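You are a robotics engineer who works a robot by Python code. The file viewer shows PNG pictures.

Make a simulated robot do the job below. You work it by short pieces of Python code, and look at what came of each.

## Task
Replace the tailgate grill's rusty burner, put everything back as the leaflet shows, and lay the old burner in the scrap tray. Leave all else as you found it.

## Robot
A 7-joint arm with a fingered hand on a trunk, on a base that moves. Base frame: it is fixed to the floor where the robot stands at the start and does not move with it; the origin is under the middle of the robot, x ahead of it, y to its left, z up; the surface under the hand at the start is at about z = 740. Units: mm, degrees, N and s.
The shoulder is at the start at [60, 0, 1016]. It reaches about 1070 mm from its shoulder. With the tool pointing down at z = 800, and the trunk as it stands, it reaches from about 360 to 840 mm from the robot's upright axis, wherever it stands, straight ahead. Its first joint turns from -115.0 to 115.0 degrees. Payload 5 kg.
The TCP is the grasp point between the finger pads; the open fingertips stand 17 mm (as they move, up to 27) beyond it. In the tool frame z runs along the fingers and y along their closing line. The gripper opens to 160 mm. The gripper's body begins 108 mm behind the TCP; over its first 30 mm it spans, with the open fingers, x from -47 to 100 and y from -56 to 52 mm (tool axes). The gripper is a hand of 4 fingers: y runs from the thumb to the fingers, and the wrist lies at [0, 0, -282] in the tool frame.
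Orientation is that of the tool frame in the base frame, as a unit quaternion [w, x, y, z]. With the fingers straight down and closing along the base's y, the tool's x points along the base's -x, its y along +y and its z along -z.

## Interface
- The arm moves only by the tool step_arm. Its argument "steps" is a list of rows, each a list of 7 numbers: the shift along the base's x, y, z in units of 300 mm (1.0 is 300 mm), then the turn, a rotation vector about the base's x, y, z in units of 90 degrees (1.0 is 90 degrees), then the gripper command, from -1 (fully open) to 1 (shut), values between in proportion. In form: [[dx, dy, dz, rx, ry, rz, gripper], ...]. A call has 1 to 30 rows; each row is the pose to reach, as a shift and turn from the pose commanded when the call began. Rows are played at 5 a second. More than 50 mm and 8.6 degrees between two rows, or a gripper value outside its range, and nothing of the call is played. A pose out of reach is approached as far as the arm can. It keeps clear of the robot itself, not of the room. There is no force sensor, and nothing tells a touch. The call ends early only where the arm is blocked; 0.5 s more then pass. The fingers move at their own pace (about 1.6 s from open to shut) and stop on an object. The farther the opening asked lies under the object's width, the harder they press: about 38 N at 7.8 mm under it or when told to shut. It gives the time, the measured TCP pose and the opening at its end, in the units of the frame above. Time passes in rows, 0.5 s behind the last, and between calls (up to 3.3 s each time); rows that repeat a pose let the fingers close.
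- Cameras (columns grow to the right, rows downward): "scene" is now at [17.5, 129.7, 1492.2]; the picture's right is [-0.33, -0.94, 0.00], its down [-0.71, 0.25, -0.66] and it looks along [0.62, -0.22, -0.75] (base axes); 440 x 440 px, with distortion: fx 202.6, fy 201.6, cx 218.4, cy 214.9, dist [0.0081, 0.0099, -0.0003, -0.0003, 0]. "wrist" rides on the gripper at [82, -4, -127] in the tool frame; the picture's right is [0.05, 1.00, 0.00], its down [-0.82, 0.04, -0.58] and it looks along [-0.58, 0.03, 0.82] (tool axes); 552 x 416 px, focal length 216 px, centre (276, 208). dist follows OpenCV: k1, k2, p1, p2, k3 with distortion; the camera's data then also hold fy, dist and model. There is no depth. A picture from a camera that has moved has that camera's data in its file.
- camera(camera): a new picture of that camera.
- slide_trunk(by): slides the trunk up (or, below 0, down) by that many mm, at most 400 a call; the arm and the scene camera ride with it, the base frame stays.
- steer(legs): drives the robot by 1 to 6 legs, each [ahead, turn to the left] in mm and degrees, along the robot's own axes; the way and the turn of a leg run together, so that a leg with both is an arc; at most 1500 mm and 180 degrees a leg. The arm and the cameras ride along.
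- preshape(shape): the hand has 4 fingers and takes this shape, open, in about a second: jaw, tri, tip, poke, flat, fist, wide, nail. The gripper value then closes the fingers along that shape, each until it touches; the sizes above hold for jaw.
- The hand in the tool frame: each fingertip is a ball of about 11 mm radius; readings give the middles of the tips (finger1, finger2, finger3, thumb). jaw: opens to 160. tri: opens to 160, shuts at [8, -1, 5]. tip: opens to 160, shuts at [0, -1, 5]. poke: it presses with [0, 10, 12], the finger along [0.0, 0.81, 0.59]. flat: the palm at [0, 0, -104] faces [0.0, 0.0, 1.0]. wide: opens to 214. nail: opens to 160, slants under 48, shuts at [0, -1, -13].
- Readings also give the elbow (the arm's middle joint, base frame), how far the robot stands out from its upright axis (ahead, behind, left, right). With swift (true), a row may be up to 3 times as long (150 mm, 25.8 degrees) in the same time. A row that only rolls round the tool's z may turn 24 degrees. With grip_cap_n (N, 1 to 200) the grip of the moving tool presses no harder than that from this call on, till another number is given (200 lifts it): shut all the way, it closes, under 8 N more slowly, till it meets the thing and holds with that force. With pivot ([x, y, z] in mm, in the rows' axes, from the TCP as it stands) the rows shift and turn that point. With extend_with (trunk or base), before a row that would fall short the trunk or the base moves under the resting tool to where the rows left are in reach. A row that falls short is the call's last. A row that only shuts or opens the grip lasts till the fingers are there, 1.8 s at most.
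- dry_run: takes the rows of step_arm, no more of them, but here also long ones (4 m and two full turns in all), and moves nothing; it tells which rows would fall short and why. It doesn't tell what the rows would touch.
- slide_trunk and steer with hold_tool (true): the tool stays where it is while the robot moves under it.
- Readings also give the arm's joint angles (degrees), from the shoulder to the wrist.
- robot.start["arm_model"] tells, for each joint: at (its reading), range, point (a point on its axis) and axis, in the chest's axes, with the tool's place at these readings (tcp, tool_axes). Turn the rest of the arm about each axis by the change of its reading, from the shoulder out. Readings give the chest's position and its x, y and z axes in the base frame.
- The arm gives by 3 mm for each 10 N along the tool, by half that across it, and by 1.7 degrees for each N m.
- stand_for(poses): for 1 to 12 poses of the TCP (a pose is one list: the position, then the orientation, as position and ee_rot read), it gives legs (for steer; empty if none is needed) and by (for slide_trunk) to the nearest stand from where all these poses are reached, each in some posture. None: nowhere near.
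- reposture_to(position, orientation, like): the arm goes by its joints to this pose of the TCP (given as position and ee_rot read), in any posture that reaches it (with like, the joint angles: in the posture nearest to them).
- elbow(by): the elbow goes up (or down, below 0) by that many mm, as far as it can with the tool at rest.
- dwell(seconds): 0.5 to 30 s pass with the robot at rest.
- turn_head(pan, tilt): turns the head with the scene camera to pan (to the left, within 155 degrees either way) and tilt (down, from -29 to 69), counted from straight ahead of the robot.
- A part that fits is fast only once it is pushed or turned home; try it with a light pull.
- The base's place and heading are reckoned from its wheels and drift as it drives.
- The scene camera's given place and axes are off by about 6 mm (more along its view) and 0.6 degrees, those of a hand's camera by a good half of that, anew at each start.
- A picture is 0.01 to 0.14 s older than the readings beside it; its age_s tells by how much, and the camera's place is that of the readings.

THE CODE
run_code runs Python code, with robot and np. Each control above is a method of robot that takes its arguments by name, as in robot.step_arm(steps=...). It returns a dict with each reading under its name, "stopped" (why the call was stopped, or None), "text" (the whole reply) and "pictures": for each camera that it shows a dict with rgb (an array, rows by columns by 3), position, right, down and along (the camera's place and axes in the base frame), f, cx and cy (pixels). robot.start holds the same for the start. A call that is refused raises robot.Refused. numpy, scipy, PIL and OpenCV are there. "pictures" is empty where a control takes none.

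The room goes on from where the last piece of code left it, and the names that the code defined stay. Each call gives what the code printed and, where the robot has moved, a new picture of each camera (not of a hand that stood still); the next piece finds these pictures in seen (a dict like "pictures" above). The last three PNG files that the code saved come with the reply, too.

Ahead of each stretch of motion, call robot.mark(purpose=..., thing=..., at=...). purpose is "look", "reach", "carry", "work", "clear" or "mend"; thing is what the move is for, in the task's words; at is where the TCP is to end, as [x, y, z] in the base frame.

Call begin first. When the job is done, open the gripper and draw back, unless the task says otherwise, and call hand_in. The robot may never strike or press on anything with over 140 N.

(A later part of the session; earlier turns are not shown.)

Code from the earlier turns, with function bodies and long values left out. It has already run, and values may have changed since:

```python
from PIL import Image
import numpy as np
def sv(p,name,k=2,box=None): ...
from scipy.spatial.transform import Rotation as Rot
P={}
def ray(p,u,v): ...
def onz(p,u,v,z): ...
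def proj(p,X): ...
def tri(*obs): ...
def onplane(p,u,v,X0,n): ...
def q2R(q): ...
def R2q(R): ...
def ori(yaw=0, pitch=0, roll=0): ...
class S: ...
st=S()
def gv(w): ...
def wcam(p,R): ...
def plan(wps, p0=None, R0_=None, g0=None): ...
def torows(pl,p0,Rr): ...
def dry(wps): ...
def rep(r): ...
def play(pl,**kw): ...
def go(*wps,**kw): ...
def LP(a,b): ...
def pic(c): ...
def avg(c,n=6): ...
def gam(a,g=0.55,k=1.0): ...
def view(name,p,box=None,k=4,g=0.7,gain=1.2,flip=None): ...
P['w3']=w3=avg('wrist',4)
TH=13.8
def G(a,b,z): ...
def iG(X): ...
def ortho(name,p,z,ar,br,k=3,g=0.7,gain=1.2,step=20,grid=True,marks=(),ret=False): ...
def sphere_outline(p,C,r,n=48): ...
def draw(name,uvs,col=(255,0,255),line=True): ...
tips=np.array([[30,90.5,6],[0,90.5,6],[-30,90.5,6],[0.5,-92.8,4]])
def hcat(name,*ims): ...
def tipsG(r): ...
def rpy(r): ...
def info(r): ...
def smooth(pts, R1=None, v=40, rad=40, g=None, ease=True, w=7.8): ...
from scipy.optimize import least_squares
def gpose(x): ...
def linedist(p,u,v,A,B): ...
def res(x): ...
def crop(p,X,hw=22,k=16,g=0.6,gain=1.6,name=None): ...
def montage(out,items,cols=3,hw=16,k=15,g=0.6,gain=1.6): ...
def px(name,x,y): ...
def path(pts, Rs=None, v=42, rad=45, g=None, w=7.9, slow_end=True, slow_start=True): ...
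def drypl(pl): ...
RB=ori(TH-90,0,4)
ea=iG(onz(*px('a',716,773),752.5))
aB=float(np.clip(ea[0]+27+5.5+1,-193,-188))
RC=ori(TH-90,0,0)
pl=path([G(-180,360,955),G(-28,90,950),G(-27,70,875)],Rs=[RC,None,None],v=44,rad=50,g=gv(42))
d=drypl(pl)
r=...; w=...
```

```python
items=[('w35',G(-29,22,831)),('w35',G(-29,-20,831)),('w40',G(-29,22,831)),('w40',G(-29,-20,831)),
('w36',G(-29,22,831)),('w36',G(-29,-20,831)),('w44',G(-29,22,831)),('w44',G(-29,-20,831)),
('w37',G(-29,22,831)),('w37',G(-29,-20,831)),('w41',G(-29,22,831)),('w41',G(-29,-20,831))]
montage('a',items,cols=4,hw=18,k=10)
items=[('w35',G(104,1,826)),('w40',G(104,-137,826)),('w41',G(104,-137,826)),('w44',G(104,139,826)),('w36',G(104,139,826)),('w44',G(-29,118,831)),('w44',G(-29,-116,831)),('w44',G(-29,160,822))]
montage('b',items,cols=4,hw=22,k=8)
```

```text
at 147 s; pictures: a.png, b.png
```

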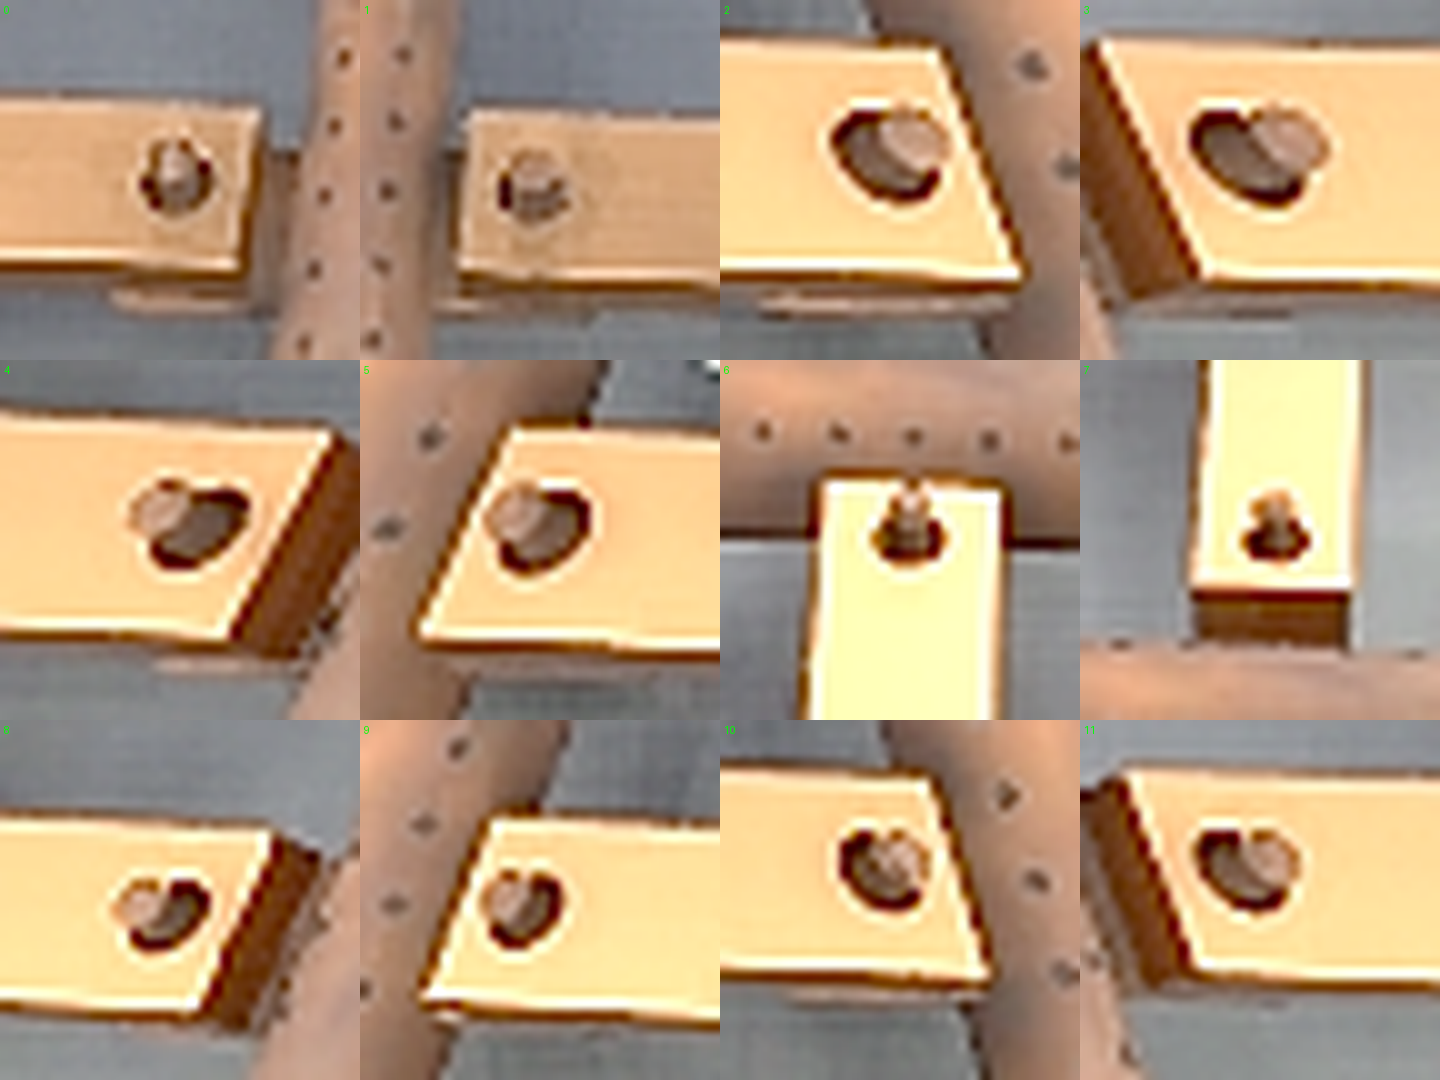

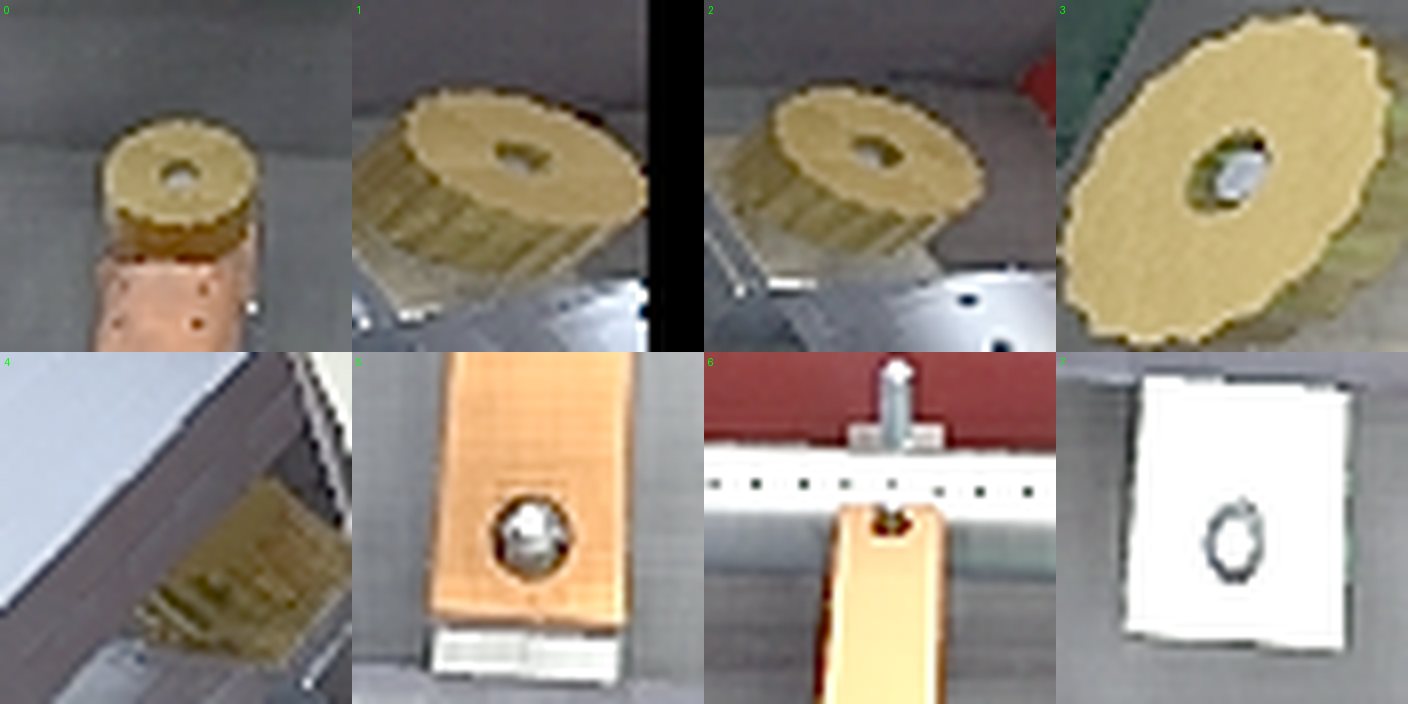

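```python
OBS={}
def add(n,view_,*xys):
    for xy in xys: OBS.setdefault(n,[]).append(px(view_,*xy))
add('LH','a',(177,180),(886,156),(197,527),(910,541),(163,913),(882,868))
add('RH','a',(533,186),(1247,156),(541,527),(1277,540),(524,908),(1243,869))
add('LCb','a',(262,108),(940,46),(335,428),(820,477),(275,830),(931,778))
add('LCf','a',(243,272),(1024,278),(228,640),(1004,486),(200,1012),(992,978))
add('RCb','a',(468,110),(1096,38),(511,426),(1192,590),(492,816),(1124,772))
add('RCf','a',(458,278),(1201,279),(417,638),(1354,591),(422,1003),(1193,974))
add('RCfbot','a',(1140,300),(1347,648),(1150,990))
add('pinLtop','a',(173,160),(915,138),(160,508),(912,492),(138,900),(903,855))
add('nutR','b',(523,157),(878,152))
def blob(p,uv,r=2.2):
    g=p['rgb'].astype(float).sum(2);u,v=uv
    for it in range(3):
        x0,y0=int(round(u-.5)),int(round(v-.5))
        if not(4<=x0<548 and 4<=y0<412): return None
        pa=g[y0-3:y0+4,x0-3:x0+4];bg=np.median(pa);d=np.clip(bg-pa-0.12*bg,0,None)
        yy,xx=np.mgrid[y0-3:y0+4,x0-3:x0+4]+.5;d=d*(((xx-u)**2+(yy-v)**2)<(r+0.6)**2)
        if d.sum()<25: return None
        u,v=(d*xx).sum()/d.sum(),(d*yy).sum()/d.sum()
    return u,v
def corr(p,m,dp=None):
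    # m: mount offset (t in camera axes right,down,along; rot deg in camera axes)
    M=np.array([p['right'],p['down'],p['along']],float).T;U_,_,Vt=np.linalg.svd(M);M=U_@Vt
    q=dict(p);q['position']=np.array(p['position'],float)+M@m[:3];M=M@Rot.from_rotvec(np.radians(m[3:6])).as_matrix()
    if dp is not None: q['position']=q['position']+dp[:3];M=Rot.from_rotvec(np.radians(dp[3:])).as_matrix()@M
    q['right'],q['down'],q['along']=M.T;return q
def BA(OBS,extra=None):
    names=list(OBS);pics=[];
    for n in names:
        for p,u,v in OBS[n]:
            if not any(p is q for q in pics): pics.append(p)
    ix=lambda p:[i for i,q in enumerate(pics) if q is p][0]
    ob=[[] for _ in pics]
    for j,n in enumerate(names):
        for p,u,v in OBS[n]: ob[ix(p)].append((j,u,v))
    ob=[np.array(o) for o in ob]
    X0=np.array([tri(*OBS[n])[0] for n in names]);np_=len(pics)
    def res(x):
        m=x[:6];d=x[6:6+6*np_].reshape(-1,6);X=x[6+6*np_:].reshape(-1,3);o=[m[:3]/2.5,m[3:]/0.3,(d[:,:3]/0.7).ravel(),(d[:,3:]/0.12).ravel()]
        for i,p in enumerate(pics): o.append(((proj(corr(p,m,d[i]),X[ob[i][:,0].astype(int)])-ob[i][:,1:])/0.35).ravel())
        if extra: o.append(extra(m,dict(zip(names,X))))
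        return np.concatenate(o)
    so=least_squares(res,np.r_[np.zeros(6+6*np_),X0.ravel()],loss='soft_l1',f_scale=2);x=so.x
    cov=np.linalg.inv(so.jac.T@so.jac)
    return x[:6],np.sqrt(np.diag(cov)[:6]),dict(zip(names,x[6+6*np_:].reshape(-1,3))),pics,x[6:6+6*np_].reshape(-1,6),so
m,sd,X,pics,dps,so=BA(OBS);print(m.round(2).tolist(),sd.round(2).tolist(),so.cost)
for n in X: print(n,iG(X[n]))
print(dps.round(2))
```

```text
[-0.29, -2.44, -2.0, -0.16, 0.01, 0.38] [1.08, 2.0, 2.33, 0.26, 0.22, 0.18] 23.36557851144616
LH [-30.1  23.3 831.2]
RH [-30.4 -18.8 831.3]
LCb [-21.2  16.  831.1]
LCf [-39.1  15.9 830.5]
RCb [-21.6 -11.9 830.8]
RCf [-39.4 -11.7 830.4]
RCfbot [-38.9 -13.6 820.5]
pinLtop [-30.   23.  835.9]
nutR [ 105.4 -141.1  824.1]
[[ 0.5  0.4  0.3  0.1 -0.1 -0. ]
 [ 0.1  0.1 -0.1  0.1  0.  -0. ]
 [-0.7 -0.   0.1  0.   0.1  0. ]
 [ 0.1  0.1 -0.  -0.  -0.   0. ]
 [ 0.7 -0.2 -0.2 -0.1 -0.1 -0. ]
 [-0.7 -0.5 -0.  -0.1  0.1 -0. ]]
at 147 s; pictures: none, as the robot has not moved
```

```python
cp={id(p):corr(p,m,dps[i]) for i,p in enumerate(pics)}
w35=P['w35'];q=cp[id(w35)]
# ports of the rusty burner, found in w35
im=ortho(None,q,829,(-110,90),(-20,20),k=6,grid=False,g=0.6,gain=1.5)
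im2=ortho(None,cp[id(P['w40'])],829,(-110,90),(-20,20),k=6,grid=False,g=0.6,gain=1.5)
im3=ortho(None,cp[id(P['w36'])],829,(-110,90),(-20,20),k=6,grid=False,g=0.6,gain=1.5)
im4=ortho(None,cp[id(P['w44'])],829,(-110,90),(-20,20),k=6,grid=False,g=0.6,gain=1.5)
im5=ortho(None,cp[id(P['w41'])],829,(-110,90),(-20,20),k=6,grid=False,g=0.6,gain=1.5)
im6=ortho(None,cp[id(P['w37'])],829,(-110,90),(-20,20),k=6,grid=False,g=0.6,gain=1.5)
hcat('a',im,im2,im3,im4,im5,im6)
```

```text
at 147 s; pictures: a.png
```

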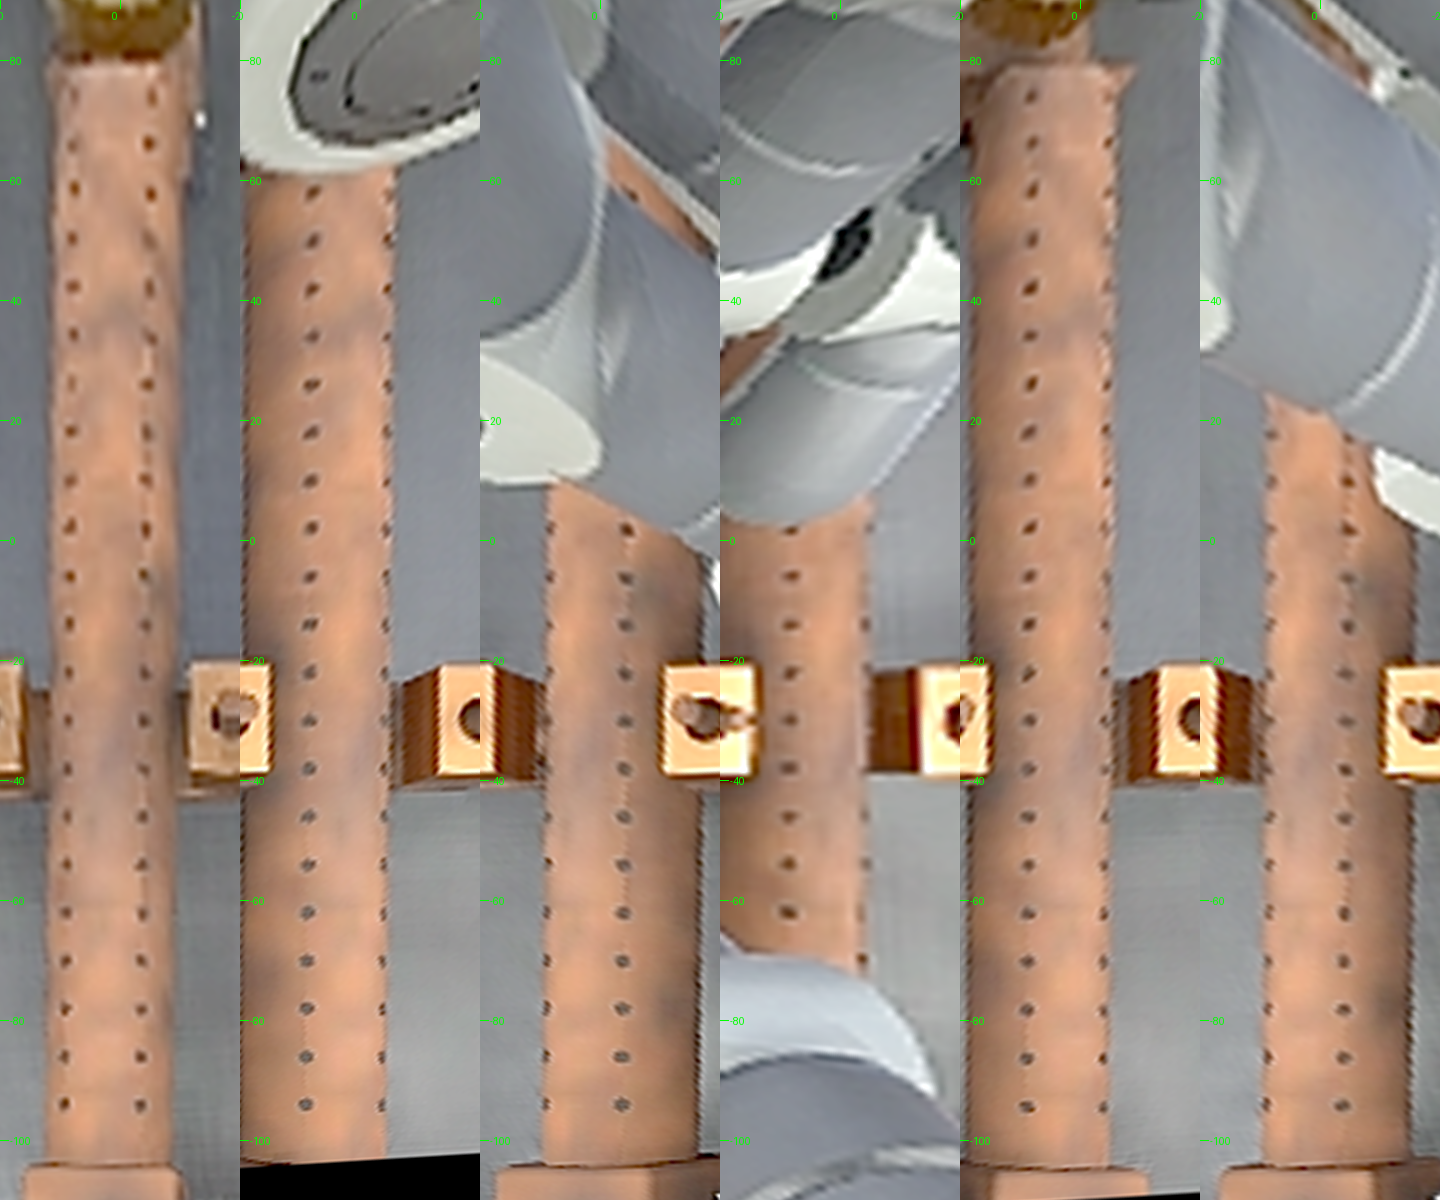

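```python
vis={'w35':((-94,74),(-94,74)),'w40':((-94,50),None),'w36':(None,(-94,-6)),'w44':((-62,-6),None),'w41':((-94,74),None),'w37':(None,(-94,10))}
for k in range(22):
    a=-94+8*k
    for side,b0 in enumerate((8.5,-4.1)):
        o=[]
        for n,vv in vis.items():
            if vv[side] and vv[side][0]<=a<=vv[side][1] and k%2==0:
                uv=blob(P[n],proj(cp[id(P[n])],G(a,b0-0.006*(a+30),829))[0])
                if uv: o.append((P[n],*uv))
        if len(o)>=2: OBS['p%d_%d'%(k,side)]=o
def extra(m,X): return np.array([(np.linalg.norm(X['p0_0']-X['p18_0'])-144)/0.3])
m,sd,X,pics,dps,so=BA(OBS,extra if 'p18_0' in OBS else None);print(m.round(2).tolist(),sd.round(2).tolist(),so.cost,len(so.fun))
for n in X: 
    if n[0]!='p' or n[1:3] in('0_','18','20','in'): print(n,iG(X[n]))
cp={id(p):corr(p,m,dps[i]) for i,p in enumerate(pics)}
MO=m.copy()
def cal(p): return cp[id(p)] if id(p) in cp else corr(p,MO)
tc=corr(dict(wcam([0,0,0],Rot.identity()),rgb=P['w1']['rgb']),MO);print(tc['position'])
view('a',tc,(60,130,220,290),5,0.7,1.3);draw('a',[sphere_outline(tc,t,10.5) for t in tips[:3]])
tc['rgb']=w3['rgb'];view('b',tc,(360,150,480,270),6,0.7,1.3);draw('b',[sphere_outline(tc,tips[3],12.6)])
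hcat('a',Image.open('a.png'),Image.open('b.png'))
ortho('b',cal(P['w44']),825,(-160,160),(100,180),k=4,g=0.6,gain=1.4,step=10)
```

```text
[-0.43, -2.69, -2.02, -0.19, 0.03, 0.38] [0.93, 1.96, 2.33, 0.25, 0.17, 0.17] 30.164910306196962 249
LH [-30.2  23.3 831.1]
RH [-30.4 -18.8 831.1]
LCb [-21.3  16.  830.9]
LCf [-39.1  15.8 830.4]
RCb [-21.6 -12.  830.6]
RCf [-39.5 -11.8 830.2]
RCfbot [-39.  -13.4 820.5]
pinLtop [-30.1  23.  835.7]
nutR [ 104.7 -140.2  824.6]
p0_0 [-94.3   9.1 829.1]
p0_1 [-94.3  -3.5 828.4]
p18_0 [ 49.7   8.2 828.9]
p20_0 [ 62.3  10.6 833.9]
[  84.8   -4.7 -126.9]
at 147 s; pictures: a.png, b.png
```

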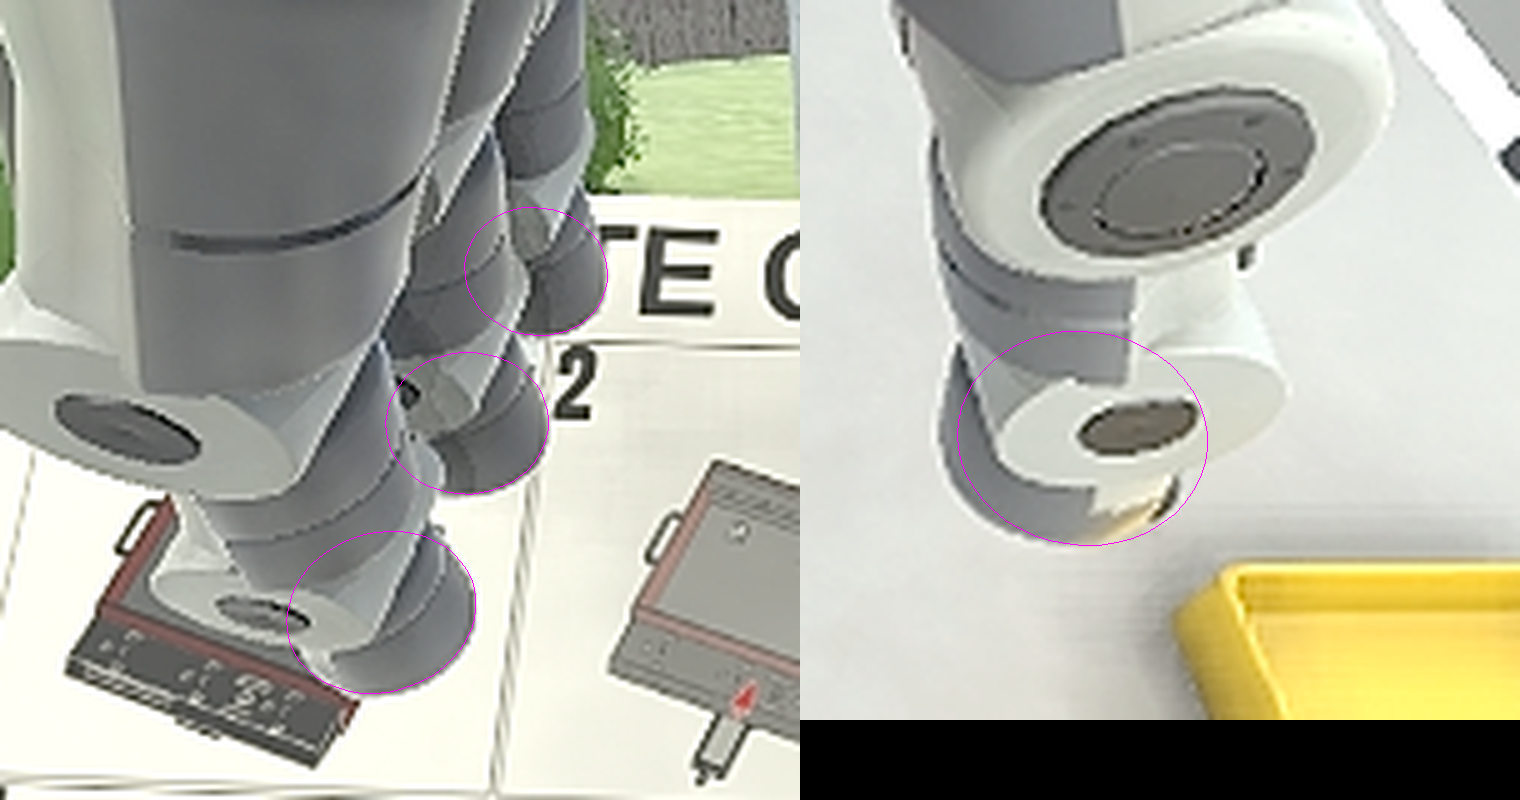

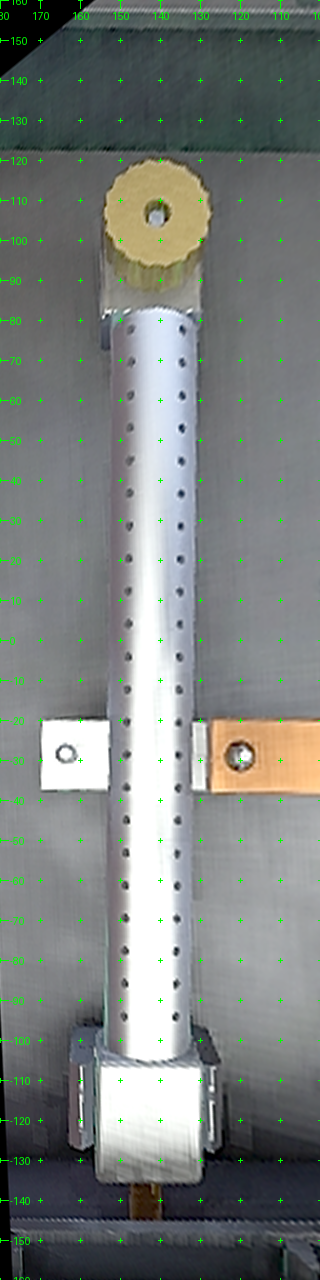

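```python
import inspect
print(list(P.keys()))
print(iG(st.p), st.g)
```

```text
['s0', 'w0', 's1', 'w1', 's2', 'w2', 'w3', 's3', 'w4', 'w5', 'w6', 'w7', 'w8', 'w9', 'w10', 'w11', 'w12', 'w13', 'w14', 'w15', 'w16', 'w17', 'w18', 's4', 'w19', 'w20', 'w21', 'w22', 'w23', 'w24', 'w25', 'w26', 'w27', 'w28', 'w29', 's5', 'w30', 'w31', 'w32', 'w33', 's6', 'w34', 'w35', 'w36', 'w37', 'w38', 's7', 'w39', 'w40', 'w41', 'w42', 's8', 'w43', 'w44']
[-27.  70. 875.] 0.475
at 147 s; pictures: none, as the robot has not moved
```

```python
P['w45']=avg('wrist');P['s9']=avg('scene')
view('v1',P['w45'],k=2,g=0.6,gain=1.4)
view('v2',P['s9'],k=2)
ortho('o1',cal(P['w45']),831,(-110,50),(-10,190),k=5,g=0.6,gain=1.5)
print(st.last['text'])
```

```text
t: 146.9
position: [540.2, -37.7, 875.5]
ee_rot: [-0.001, 0.617, 0.787, -0.001]
gripper_width: 41.7
shape: jaw
fingertips: [[30.1, 31.2, 6.7], [-0.1, 32.5, 5.8], [-30.1, 30.9, 5.2], [-0.1, -32.8, 4.3]]
joint angles: [21.5, 18.0, 19.6, 111.9, -23.8, 60.1, -28.0]
elbow: [210.8, -42.9, 1373.7]
joints allow a turn about the tool's z of: [210.0, -170.0]
trunk travel left (down, up): [-625.0, 365.0]
robot x, y, heading: [0.4, 1.5, 0.4]
stands out: [626.0, 302.0, 345.0, 345.0]
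chest position: [-1.6, 0.4, 1014.9]
chest axes: [[1.0, 0.0, 0.0], [0.0, 1.0, -0.0001], [0.0, 0.0001, 1.0]]
head pan, tilt: [-20.0, 49.9]
at 147 s; pictures: v1.png, v2.png, o1.png
```

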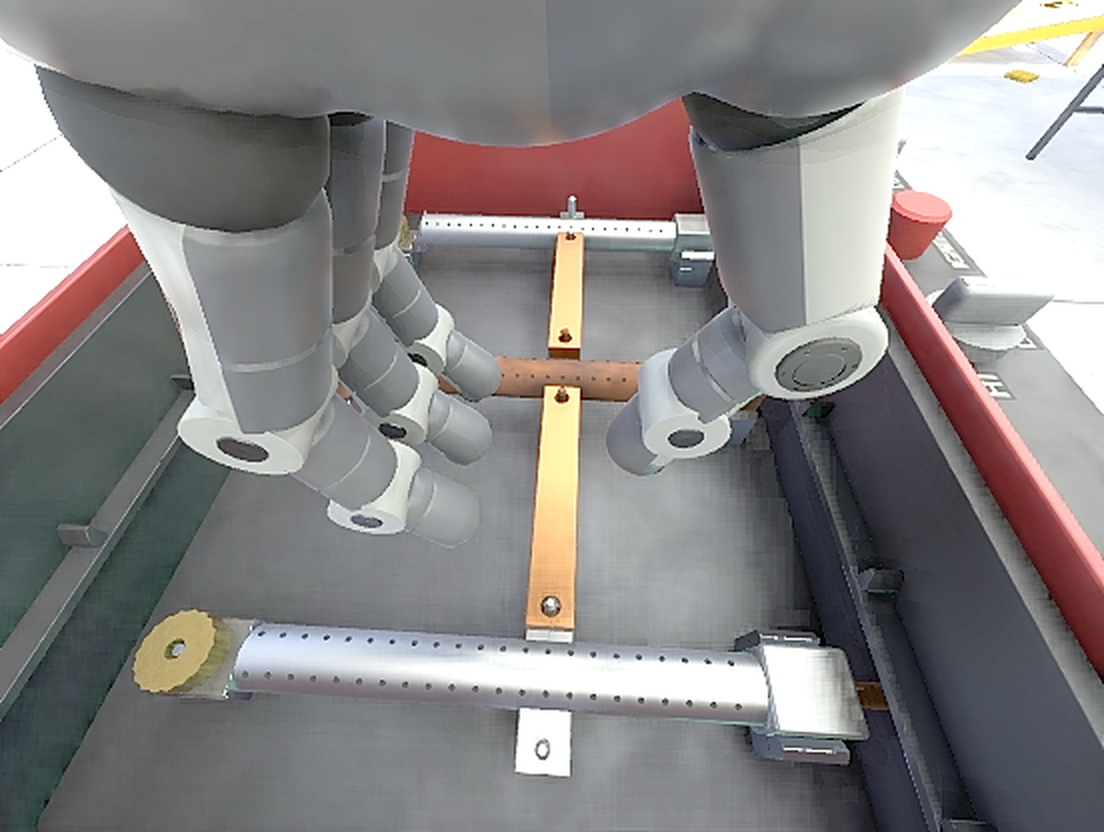

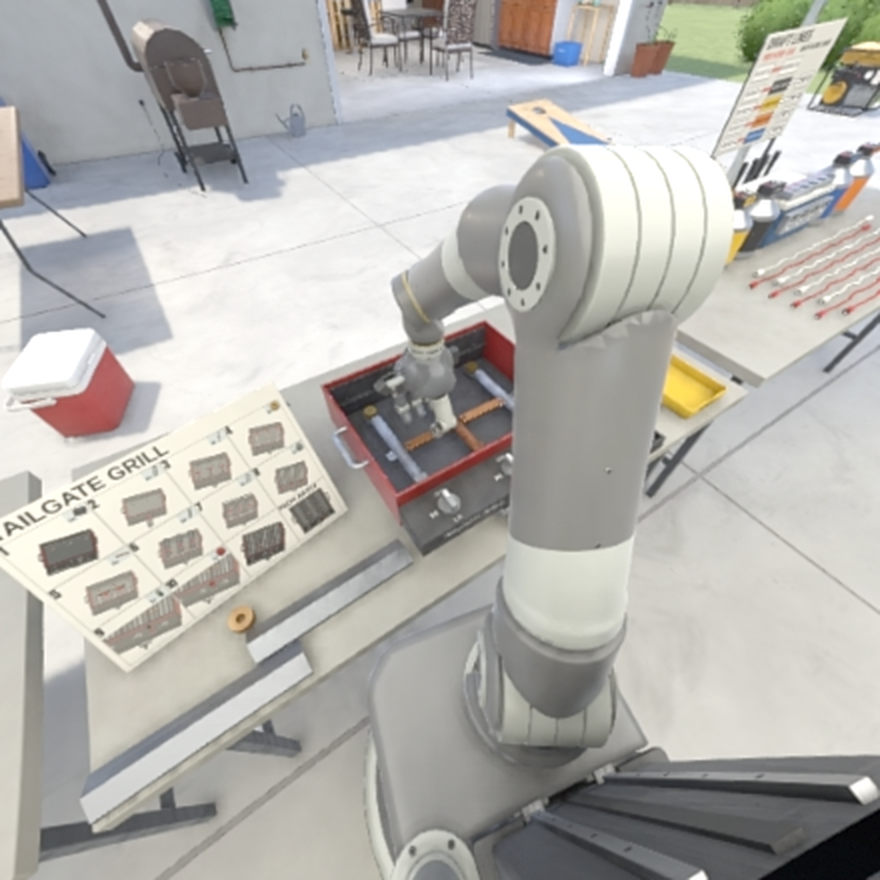

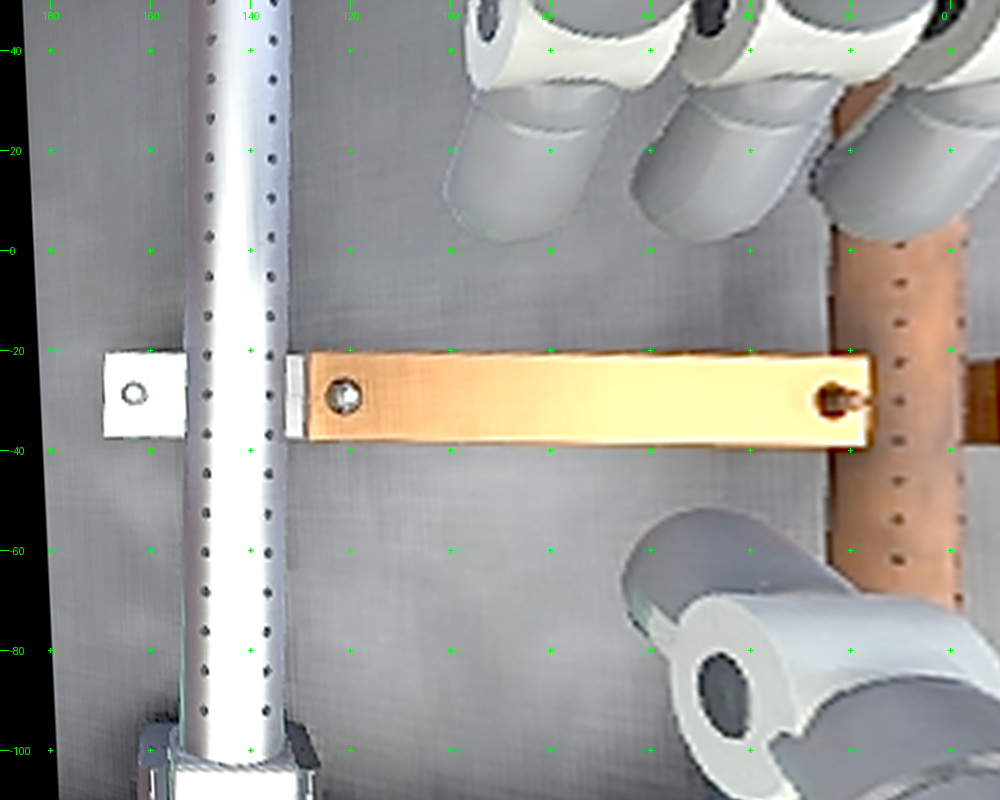

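```python
robot.mark(purpose='reach',thing='left crossover tube',at=G(-30.2,71,833.5).tolist())
r=play(path([G(-30.2,71,833.5)],v=20,g=gv(36)));info(r)
r=go(dict(g=1,gnow=True,n=1),grip_cap_n=20);info(r)
P['w46']=avg('wrist',3)
if 12<r['gripper_width']<20:
    robot.mark(purpose='carry',thing='left crossover tube',at=G(248,170,760).tolist())
    r=play(path([G(-30.2,71,863)],v=10));info(r)
    P['w47']=avg('wrist',3)
    view('v1',P['w46'],box=(100,100,452,400),k=3,g=0.7);view('v2',P['w47'],box=(100,100,452,400),k=3,g=0.7)
```

```text
t 148.2 pos [536.8 -38.7 832. ] err [ 0.1  0.6 -1.5] rot err [-0.1  0.2  0. ] w 35.6 stopped None q [20.7, 21.5, 18.6, 114.4, -23.6, 53.3, -24.5]
tcp [-30.   71.5 832. ] rot [ -0.2   0.2 -90. ] w 35.6 tips [[-0.7, 101.2, 826.4], [-0.7, 71.5, 824.8], [-1.3, 41.1, 826.5], [-59.9, 71.1, 827.8]]
t 150.0 pos [536.9 -38.7 832.3] err [ 0.2  0.6 -1.2] rot err [-0.   0.2  0. ] w 12.9 stopped None q [20.7, 21.4, 18.6, 114.4, -23.5, 53.2, -24.5]
tcp [-29.9  71.5 832.3] rot [ -0.1   0.1 -90. ] w 12.9 tips [[-13.9, 101.3, 826.2], [-14.1, 71.6, 825.8], [-13.2, 41.6, 826.5], [-49.6, 71.3, 828.7]]
t 151.6 pos [537.4 -39.4 863.1] err [ 0.7 -0.1  0.1] rot err [-0.1  0.1  0.2] w 13.0 stopped None q [21.2, 18.6, 19.0, 113.1, -23.4, 58.0, -27.3]
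tcp [-29.6  70.7 863.1] rot [ -0.1   0.  -89.8] w 13.0 tips [[-13.7, 100.5, 856.9], [-14.0, 71.1, 855.7], [-12.8, 40.8, 857.4], [-49.3, 70.4, 859.4]]
at 152 s; pictures: scene, wrist, v1.png, v2.png
```

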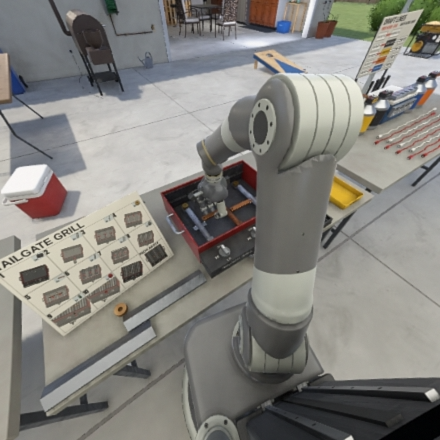

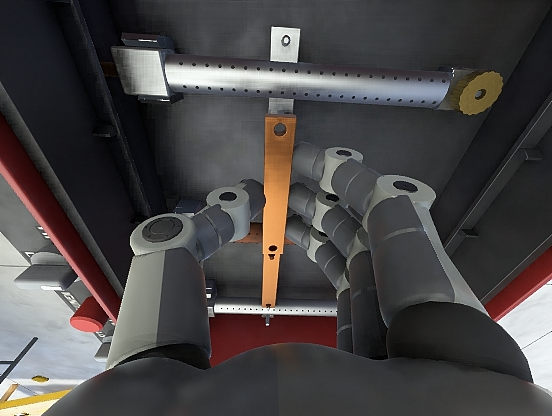

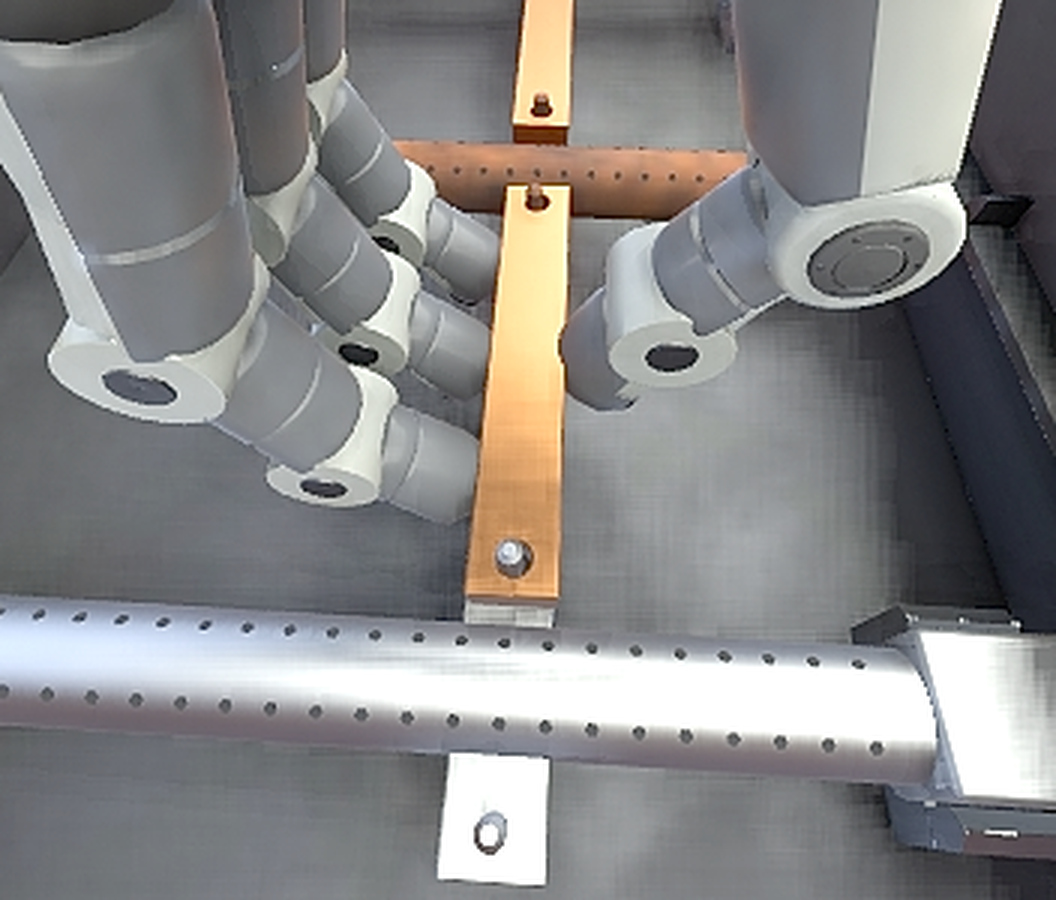

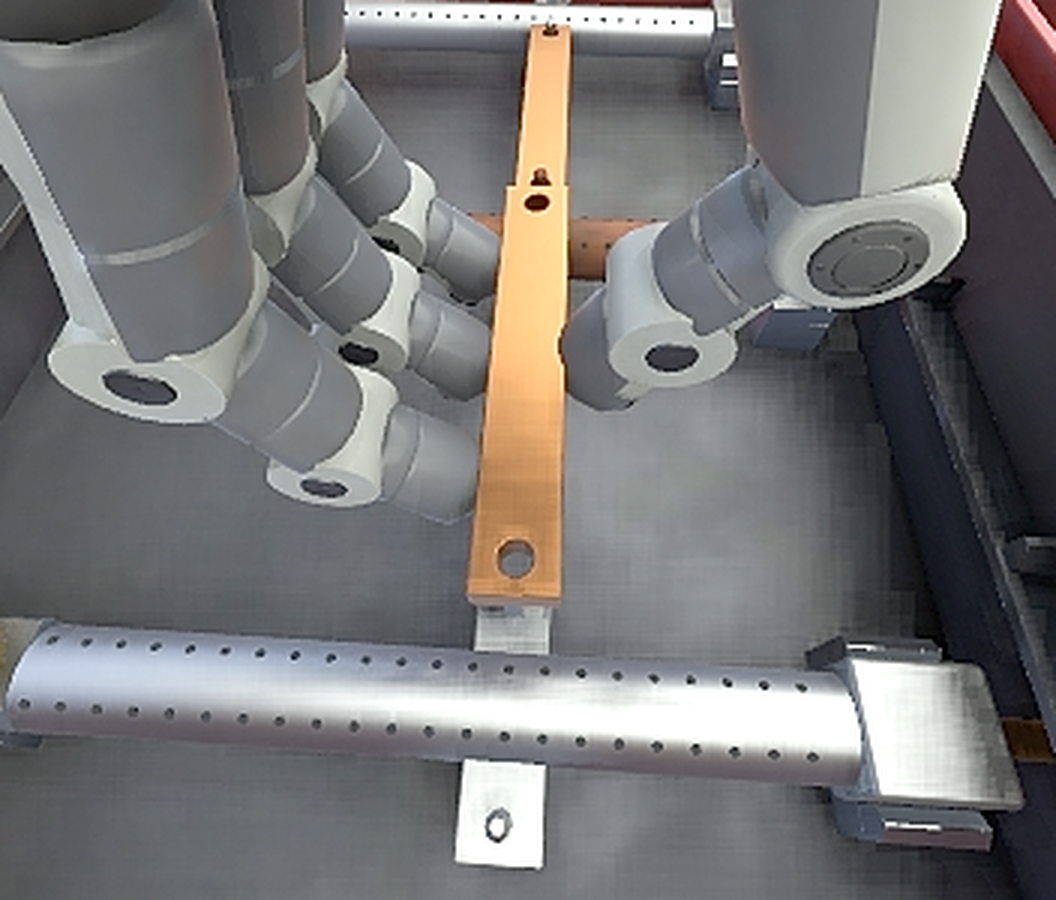

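```python
pl=path([G(-10,78,945),G(250,170,945),G(250,170,850)],v=42,rad=50)
print(drypl(pl))
r=play(pl);info(r)
P['w48']=avg('wrist',3);view('v1',P['w48'],k=2,g=0.9,gain=1.0)
ortho('o1',cal(P['w48']),739.5,(140,400),(-150,320),k=2,g=0.9,gain=1.0)
```

```text
every row is in reach
t 154.7 pos [786.2 125.  849.1] err [ 1.   1.3 -0.9] rot err [-0.1  0.1  0. ] w 13.0 stopped None q [-2.6, 58.3, 17.7, 47.2, -42.5, 91.1, -24.9]
tcp [251.2 171.  849.1] rot [ -0.1   0.  -90. ] w 13.0 tips [[267.2, 200.8, 842.9], [266.8, 171.4, 841.7], [267.9, 141.1, 843.4], [231.5, 170.8, 845.4]]
at 155 s; pictures: scene, wrist, v1.png, o1.png
```

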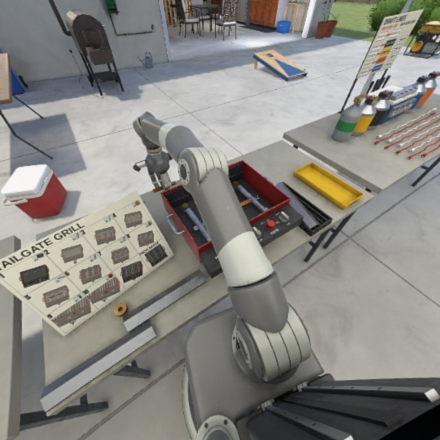

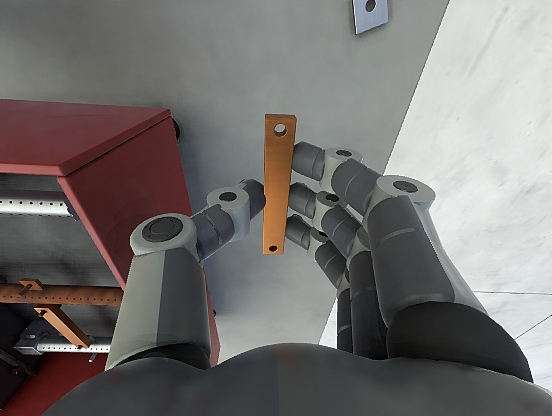

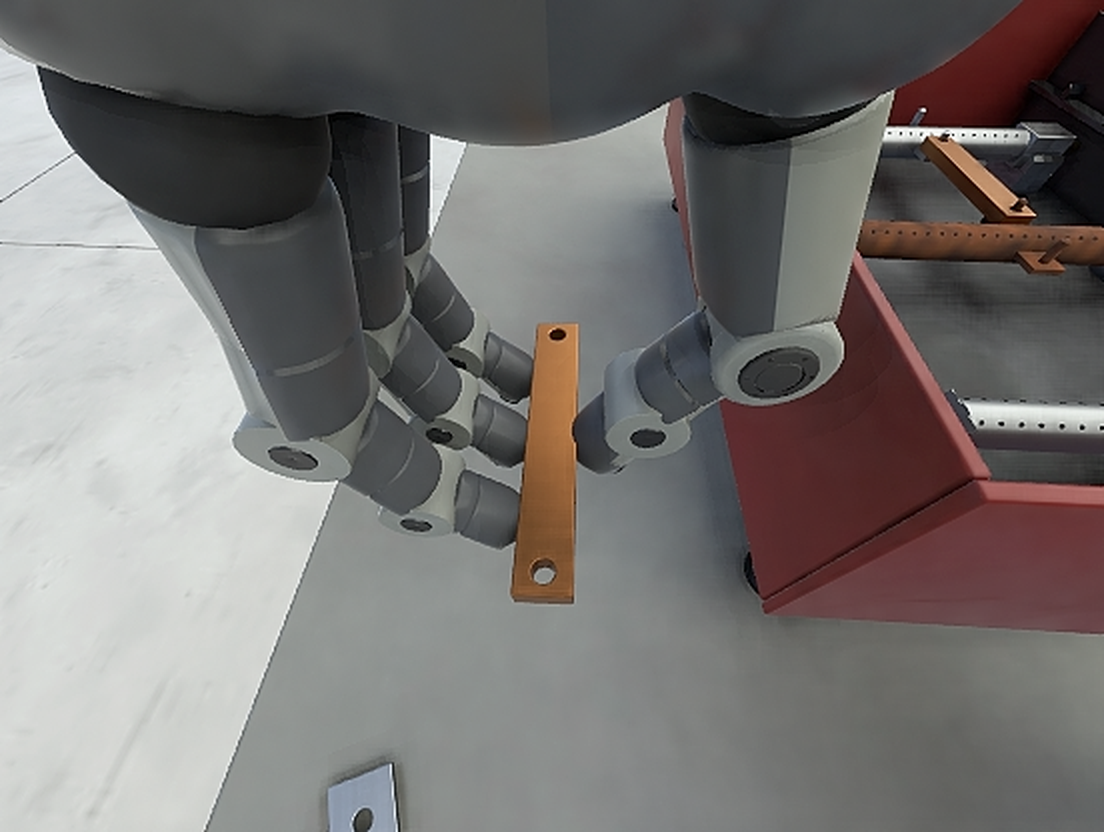

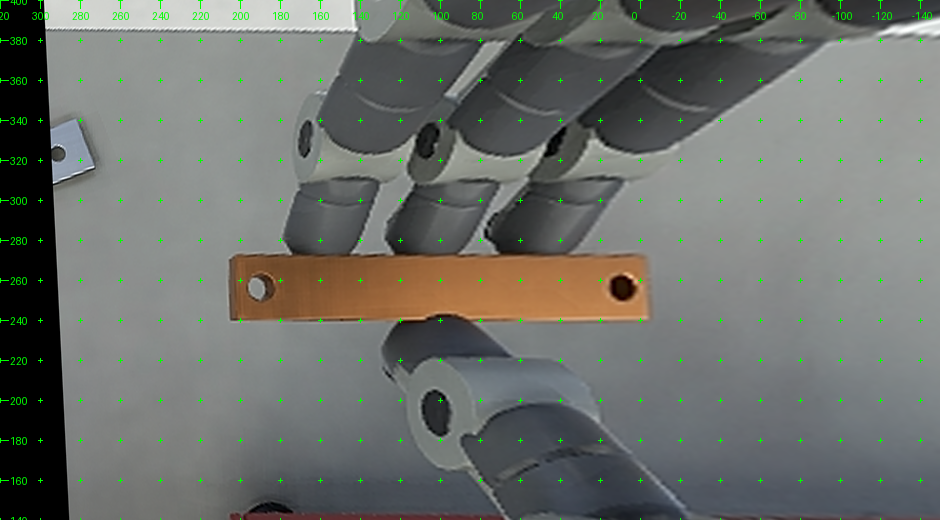

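```python
pl=path([G(250,170,758.5)],v=28);print(drypl(pl))
r=play(pl);info(r)
P['w49']=avg('wrist',3)
robot.mark(purpose='clear',thing='left crossover tube',at=G(250,170,800).tolist())
r=go(dict(g=gv(36),gnow=True,n=1));info(r)
P['w50']=avg('wrist',3)
view('v1',P['w49'],box=(100,100,452,400),k=3,g=0.8,gain=1.1);view('v2',P['w50'],box=(100,100,452,400),k=3,g=0.8,gain=1.1)
```

```text
every row is in reach
t 156.6 pos [786.2 123.4 758.3] err [ 1.  -0.3 -0.2] rot err [-0.1  0.1  0.2] w 12.4 stopped None q [-1.2, 63.4, 19.6, 51.6, -41.8, 80.0, -18.9]
tcp [250.9 169.5 758.3] rot [ -0.1   0.  -89.8] w 12.4 tips [[266.8, 199.3, 752.1], [266.4, 169.9, 750.9], [265.7, 139.3, 752.2], [231.2, 169.2, 754.6]]
t 158.0 pos [786.3 123.5 758.1] err [ 1.1 -0.2 -0.4] rot err [-0.   0.2  0.2] w 37.7 stopped None q [-1.2, 63.4, 19.6, 51.6, -41.7, 80.0, -18.9]
tcp [251.  169.5 758.1] rot [ -0.1   0.1 -89.8] w 37.7 tips [[279.2, 198.9, 752.3], [281.8, 169.3, 751.7], [278.7, 139.6, 751.5], [218.7, 169.2, 754.7]]
at 158 s; pictures: scene, wrist, v1.png, v2.png
```

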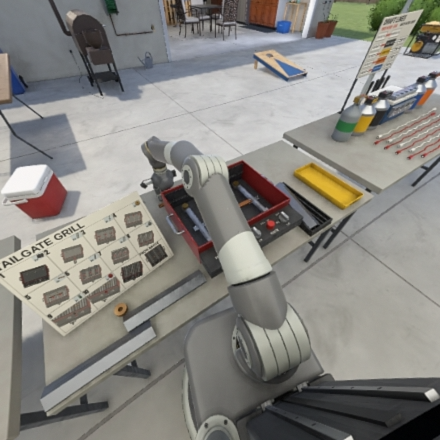

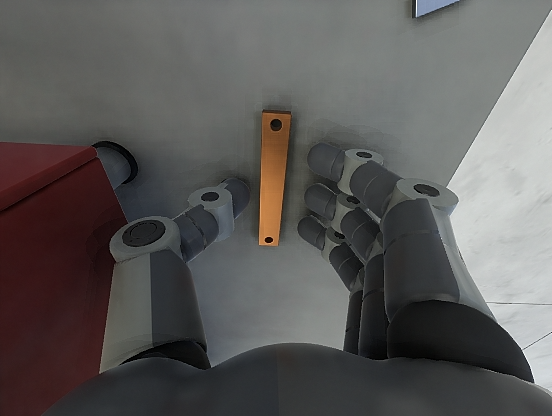

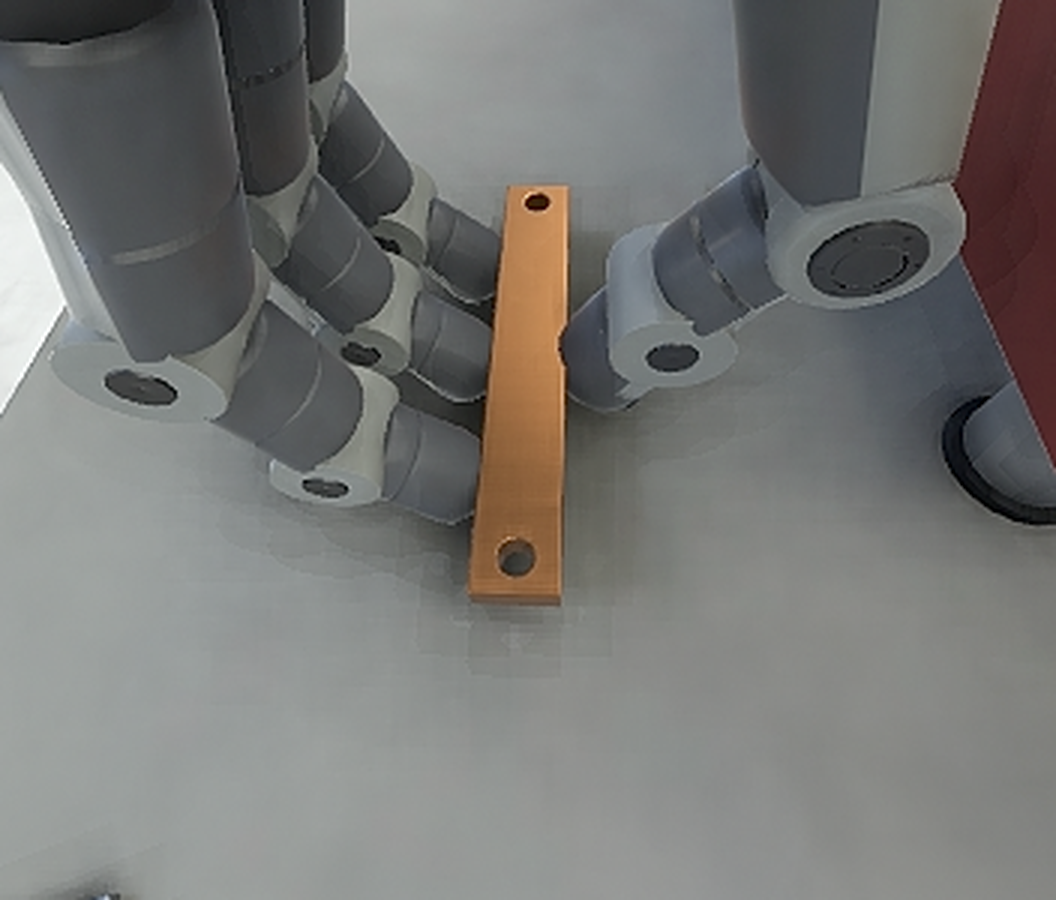

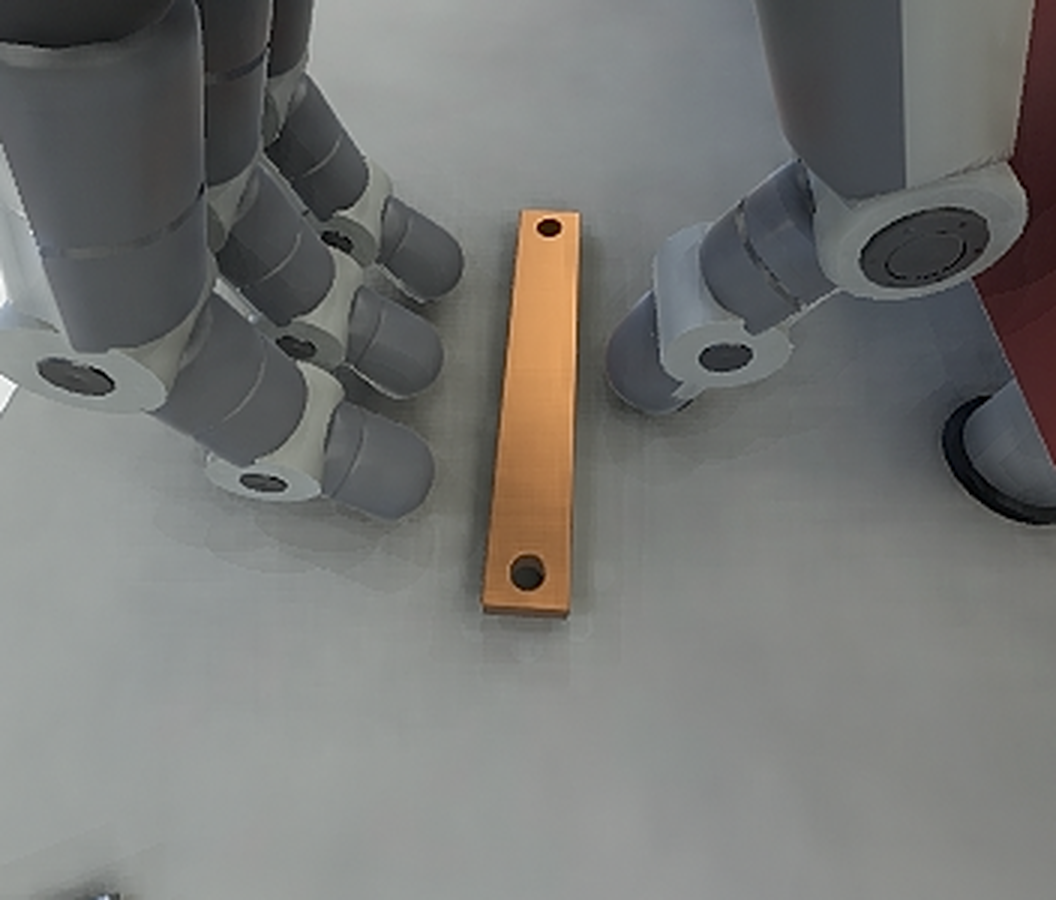

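```python
ims=[ortho(None,cal(P[n]),831,(-60,0),(-140,10),k=6,g=0.6,gain=1.3,step=10) for n in ['w45','w46','w47']]
o=Image.new('RGB',(ims[0].width,3*ims[0].height))
for i,im in enumerate(ims):o.paste(im,(0,i*im.height))
o.save('o1.png')
```

```text
at 158 s; pictures: o1.png
```

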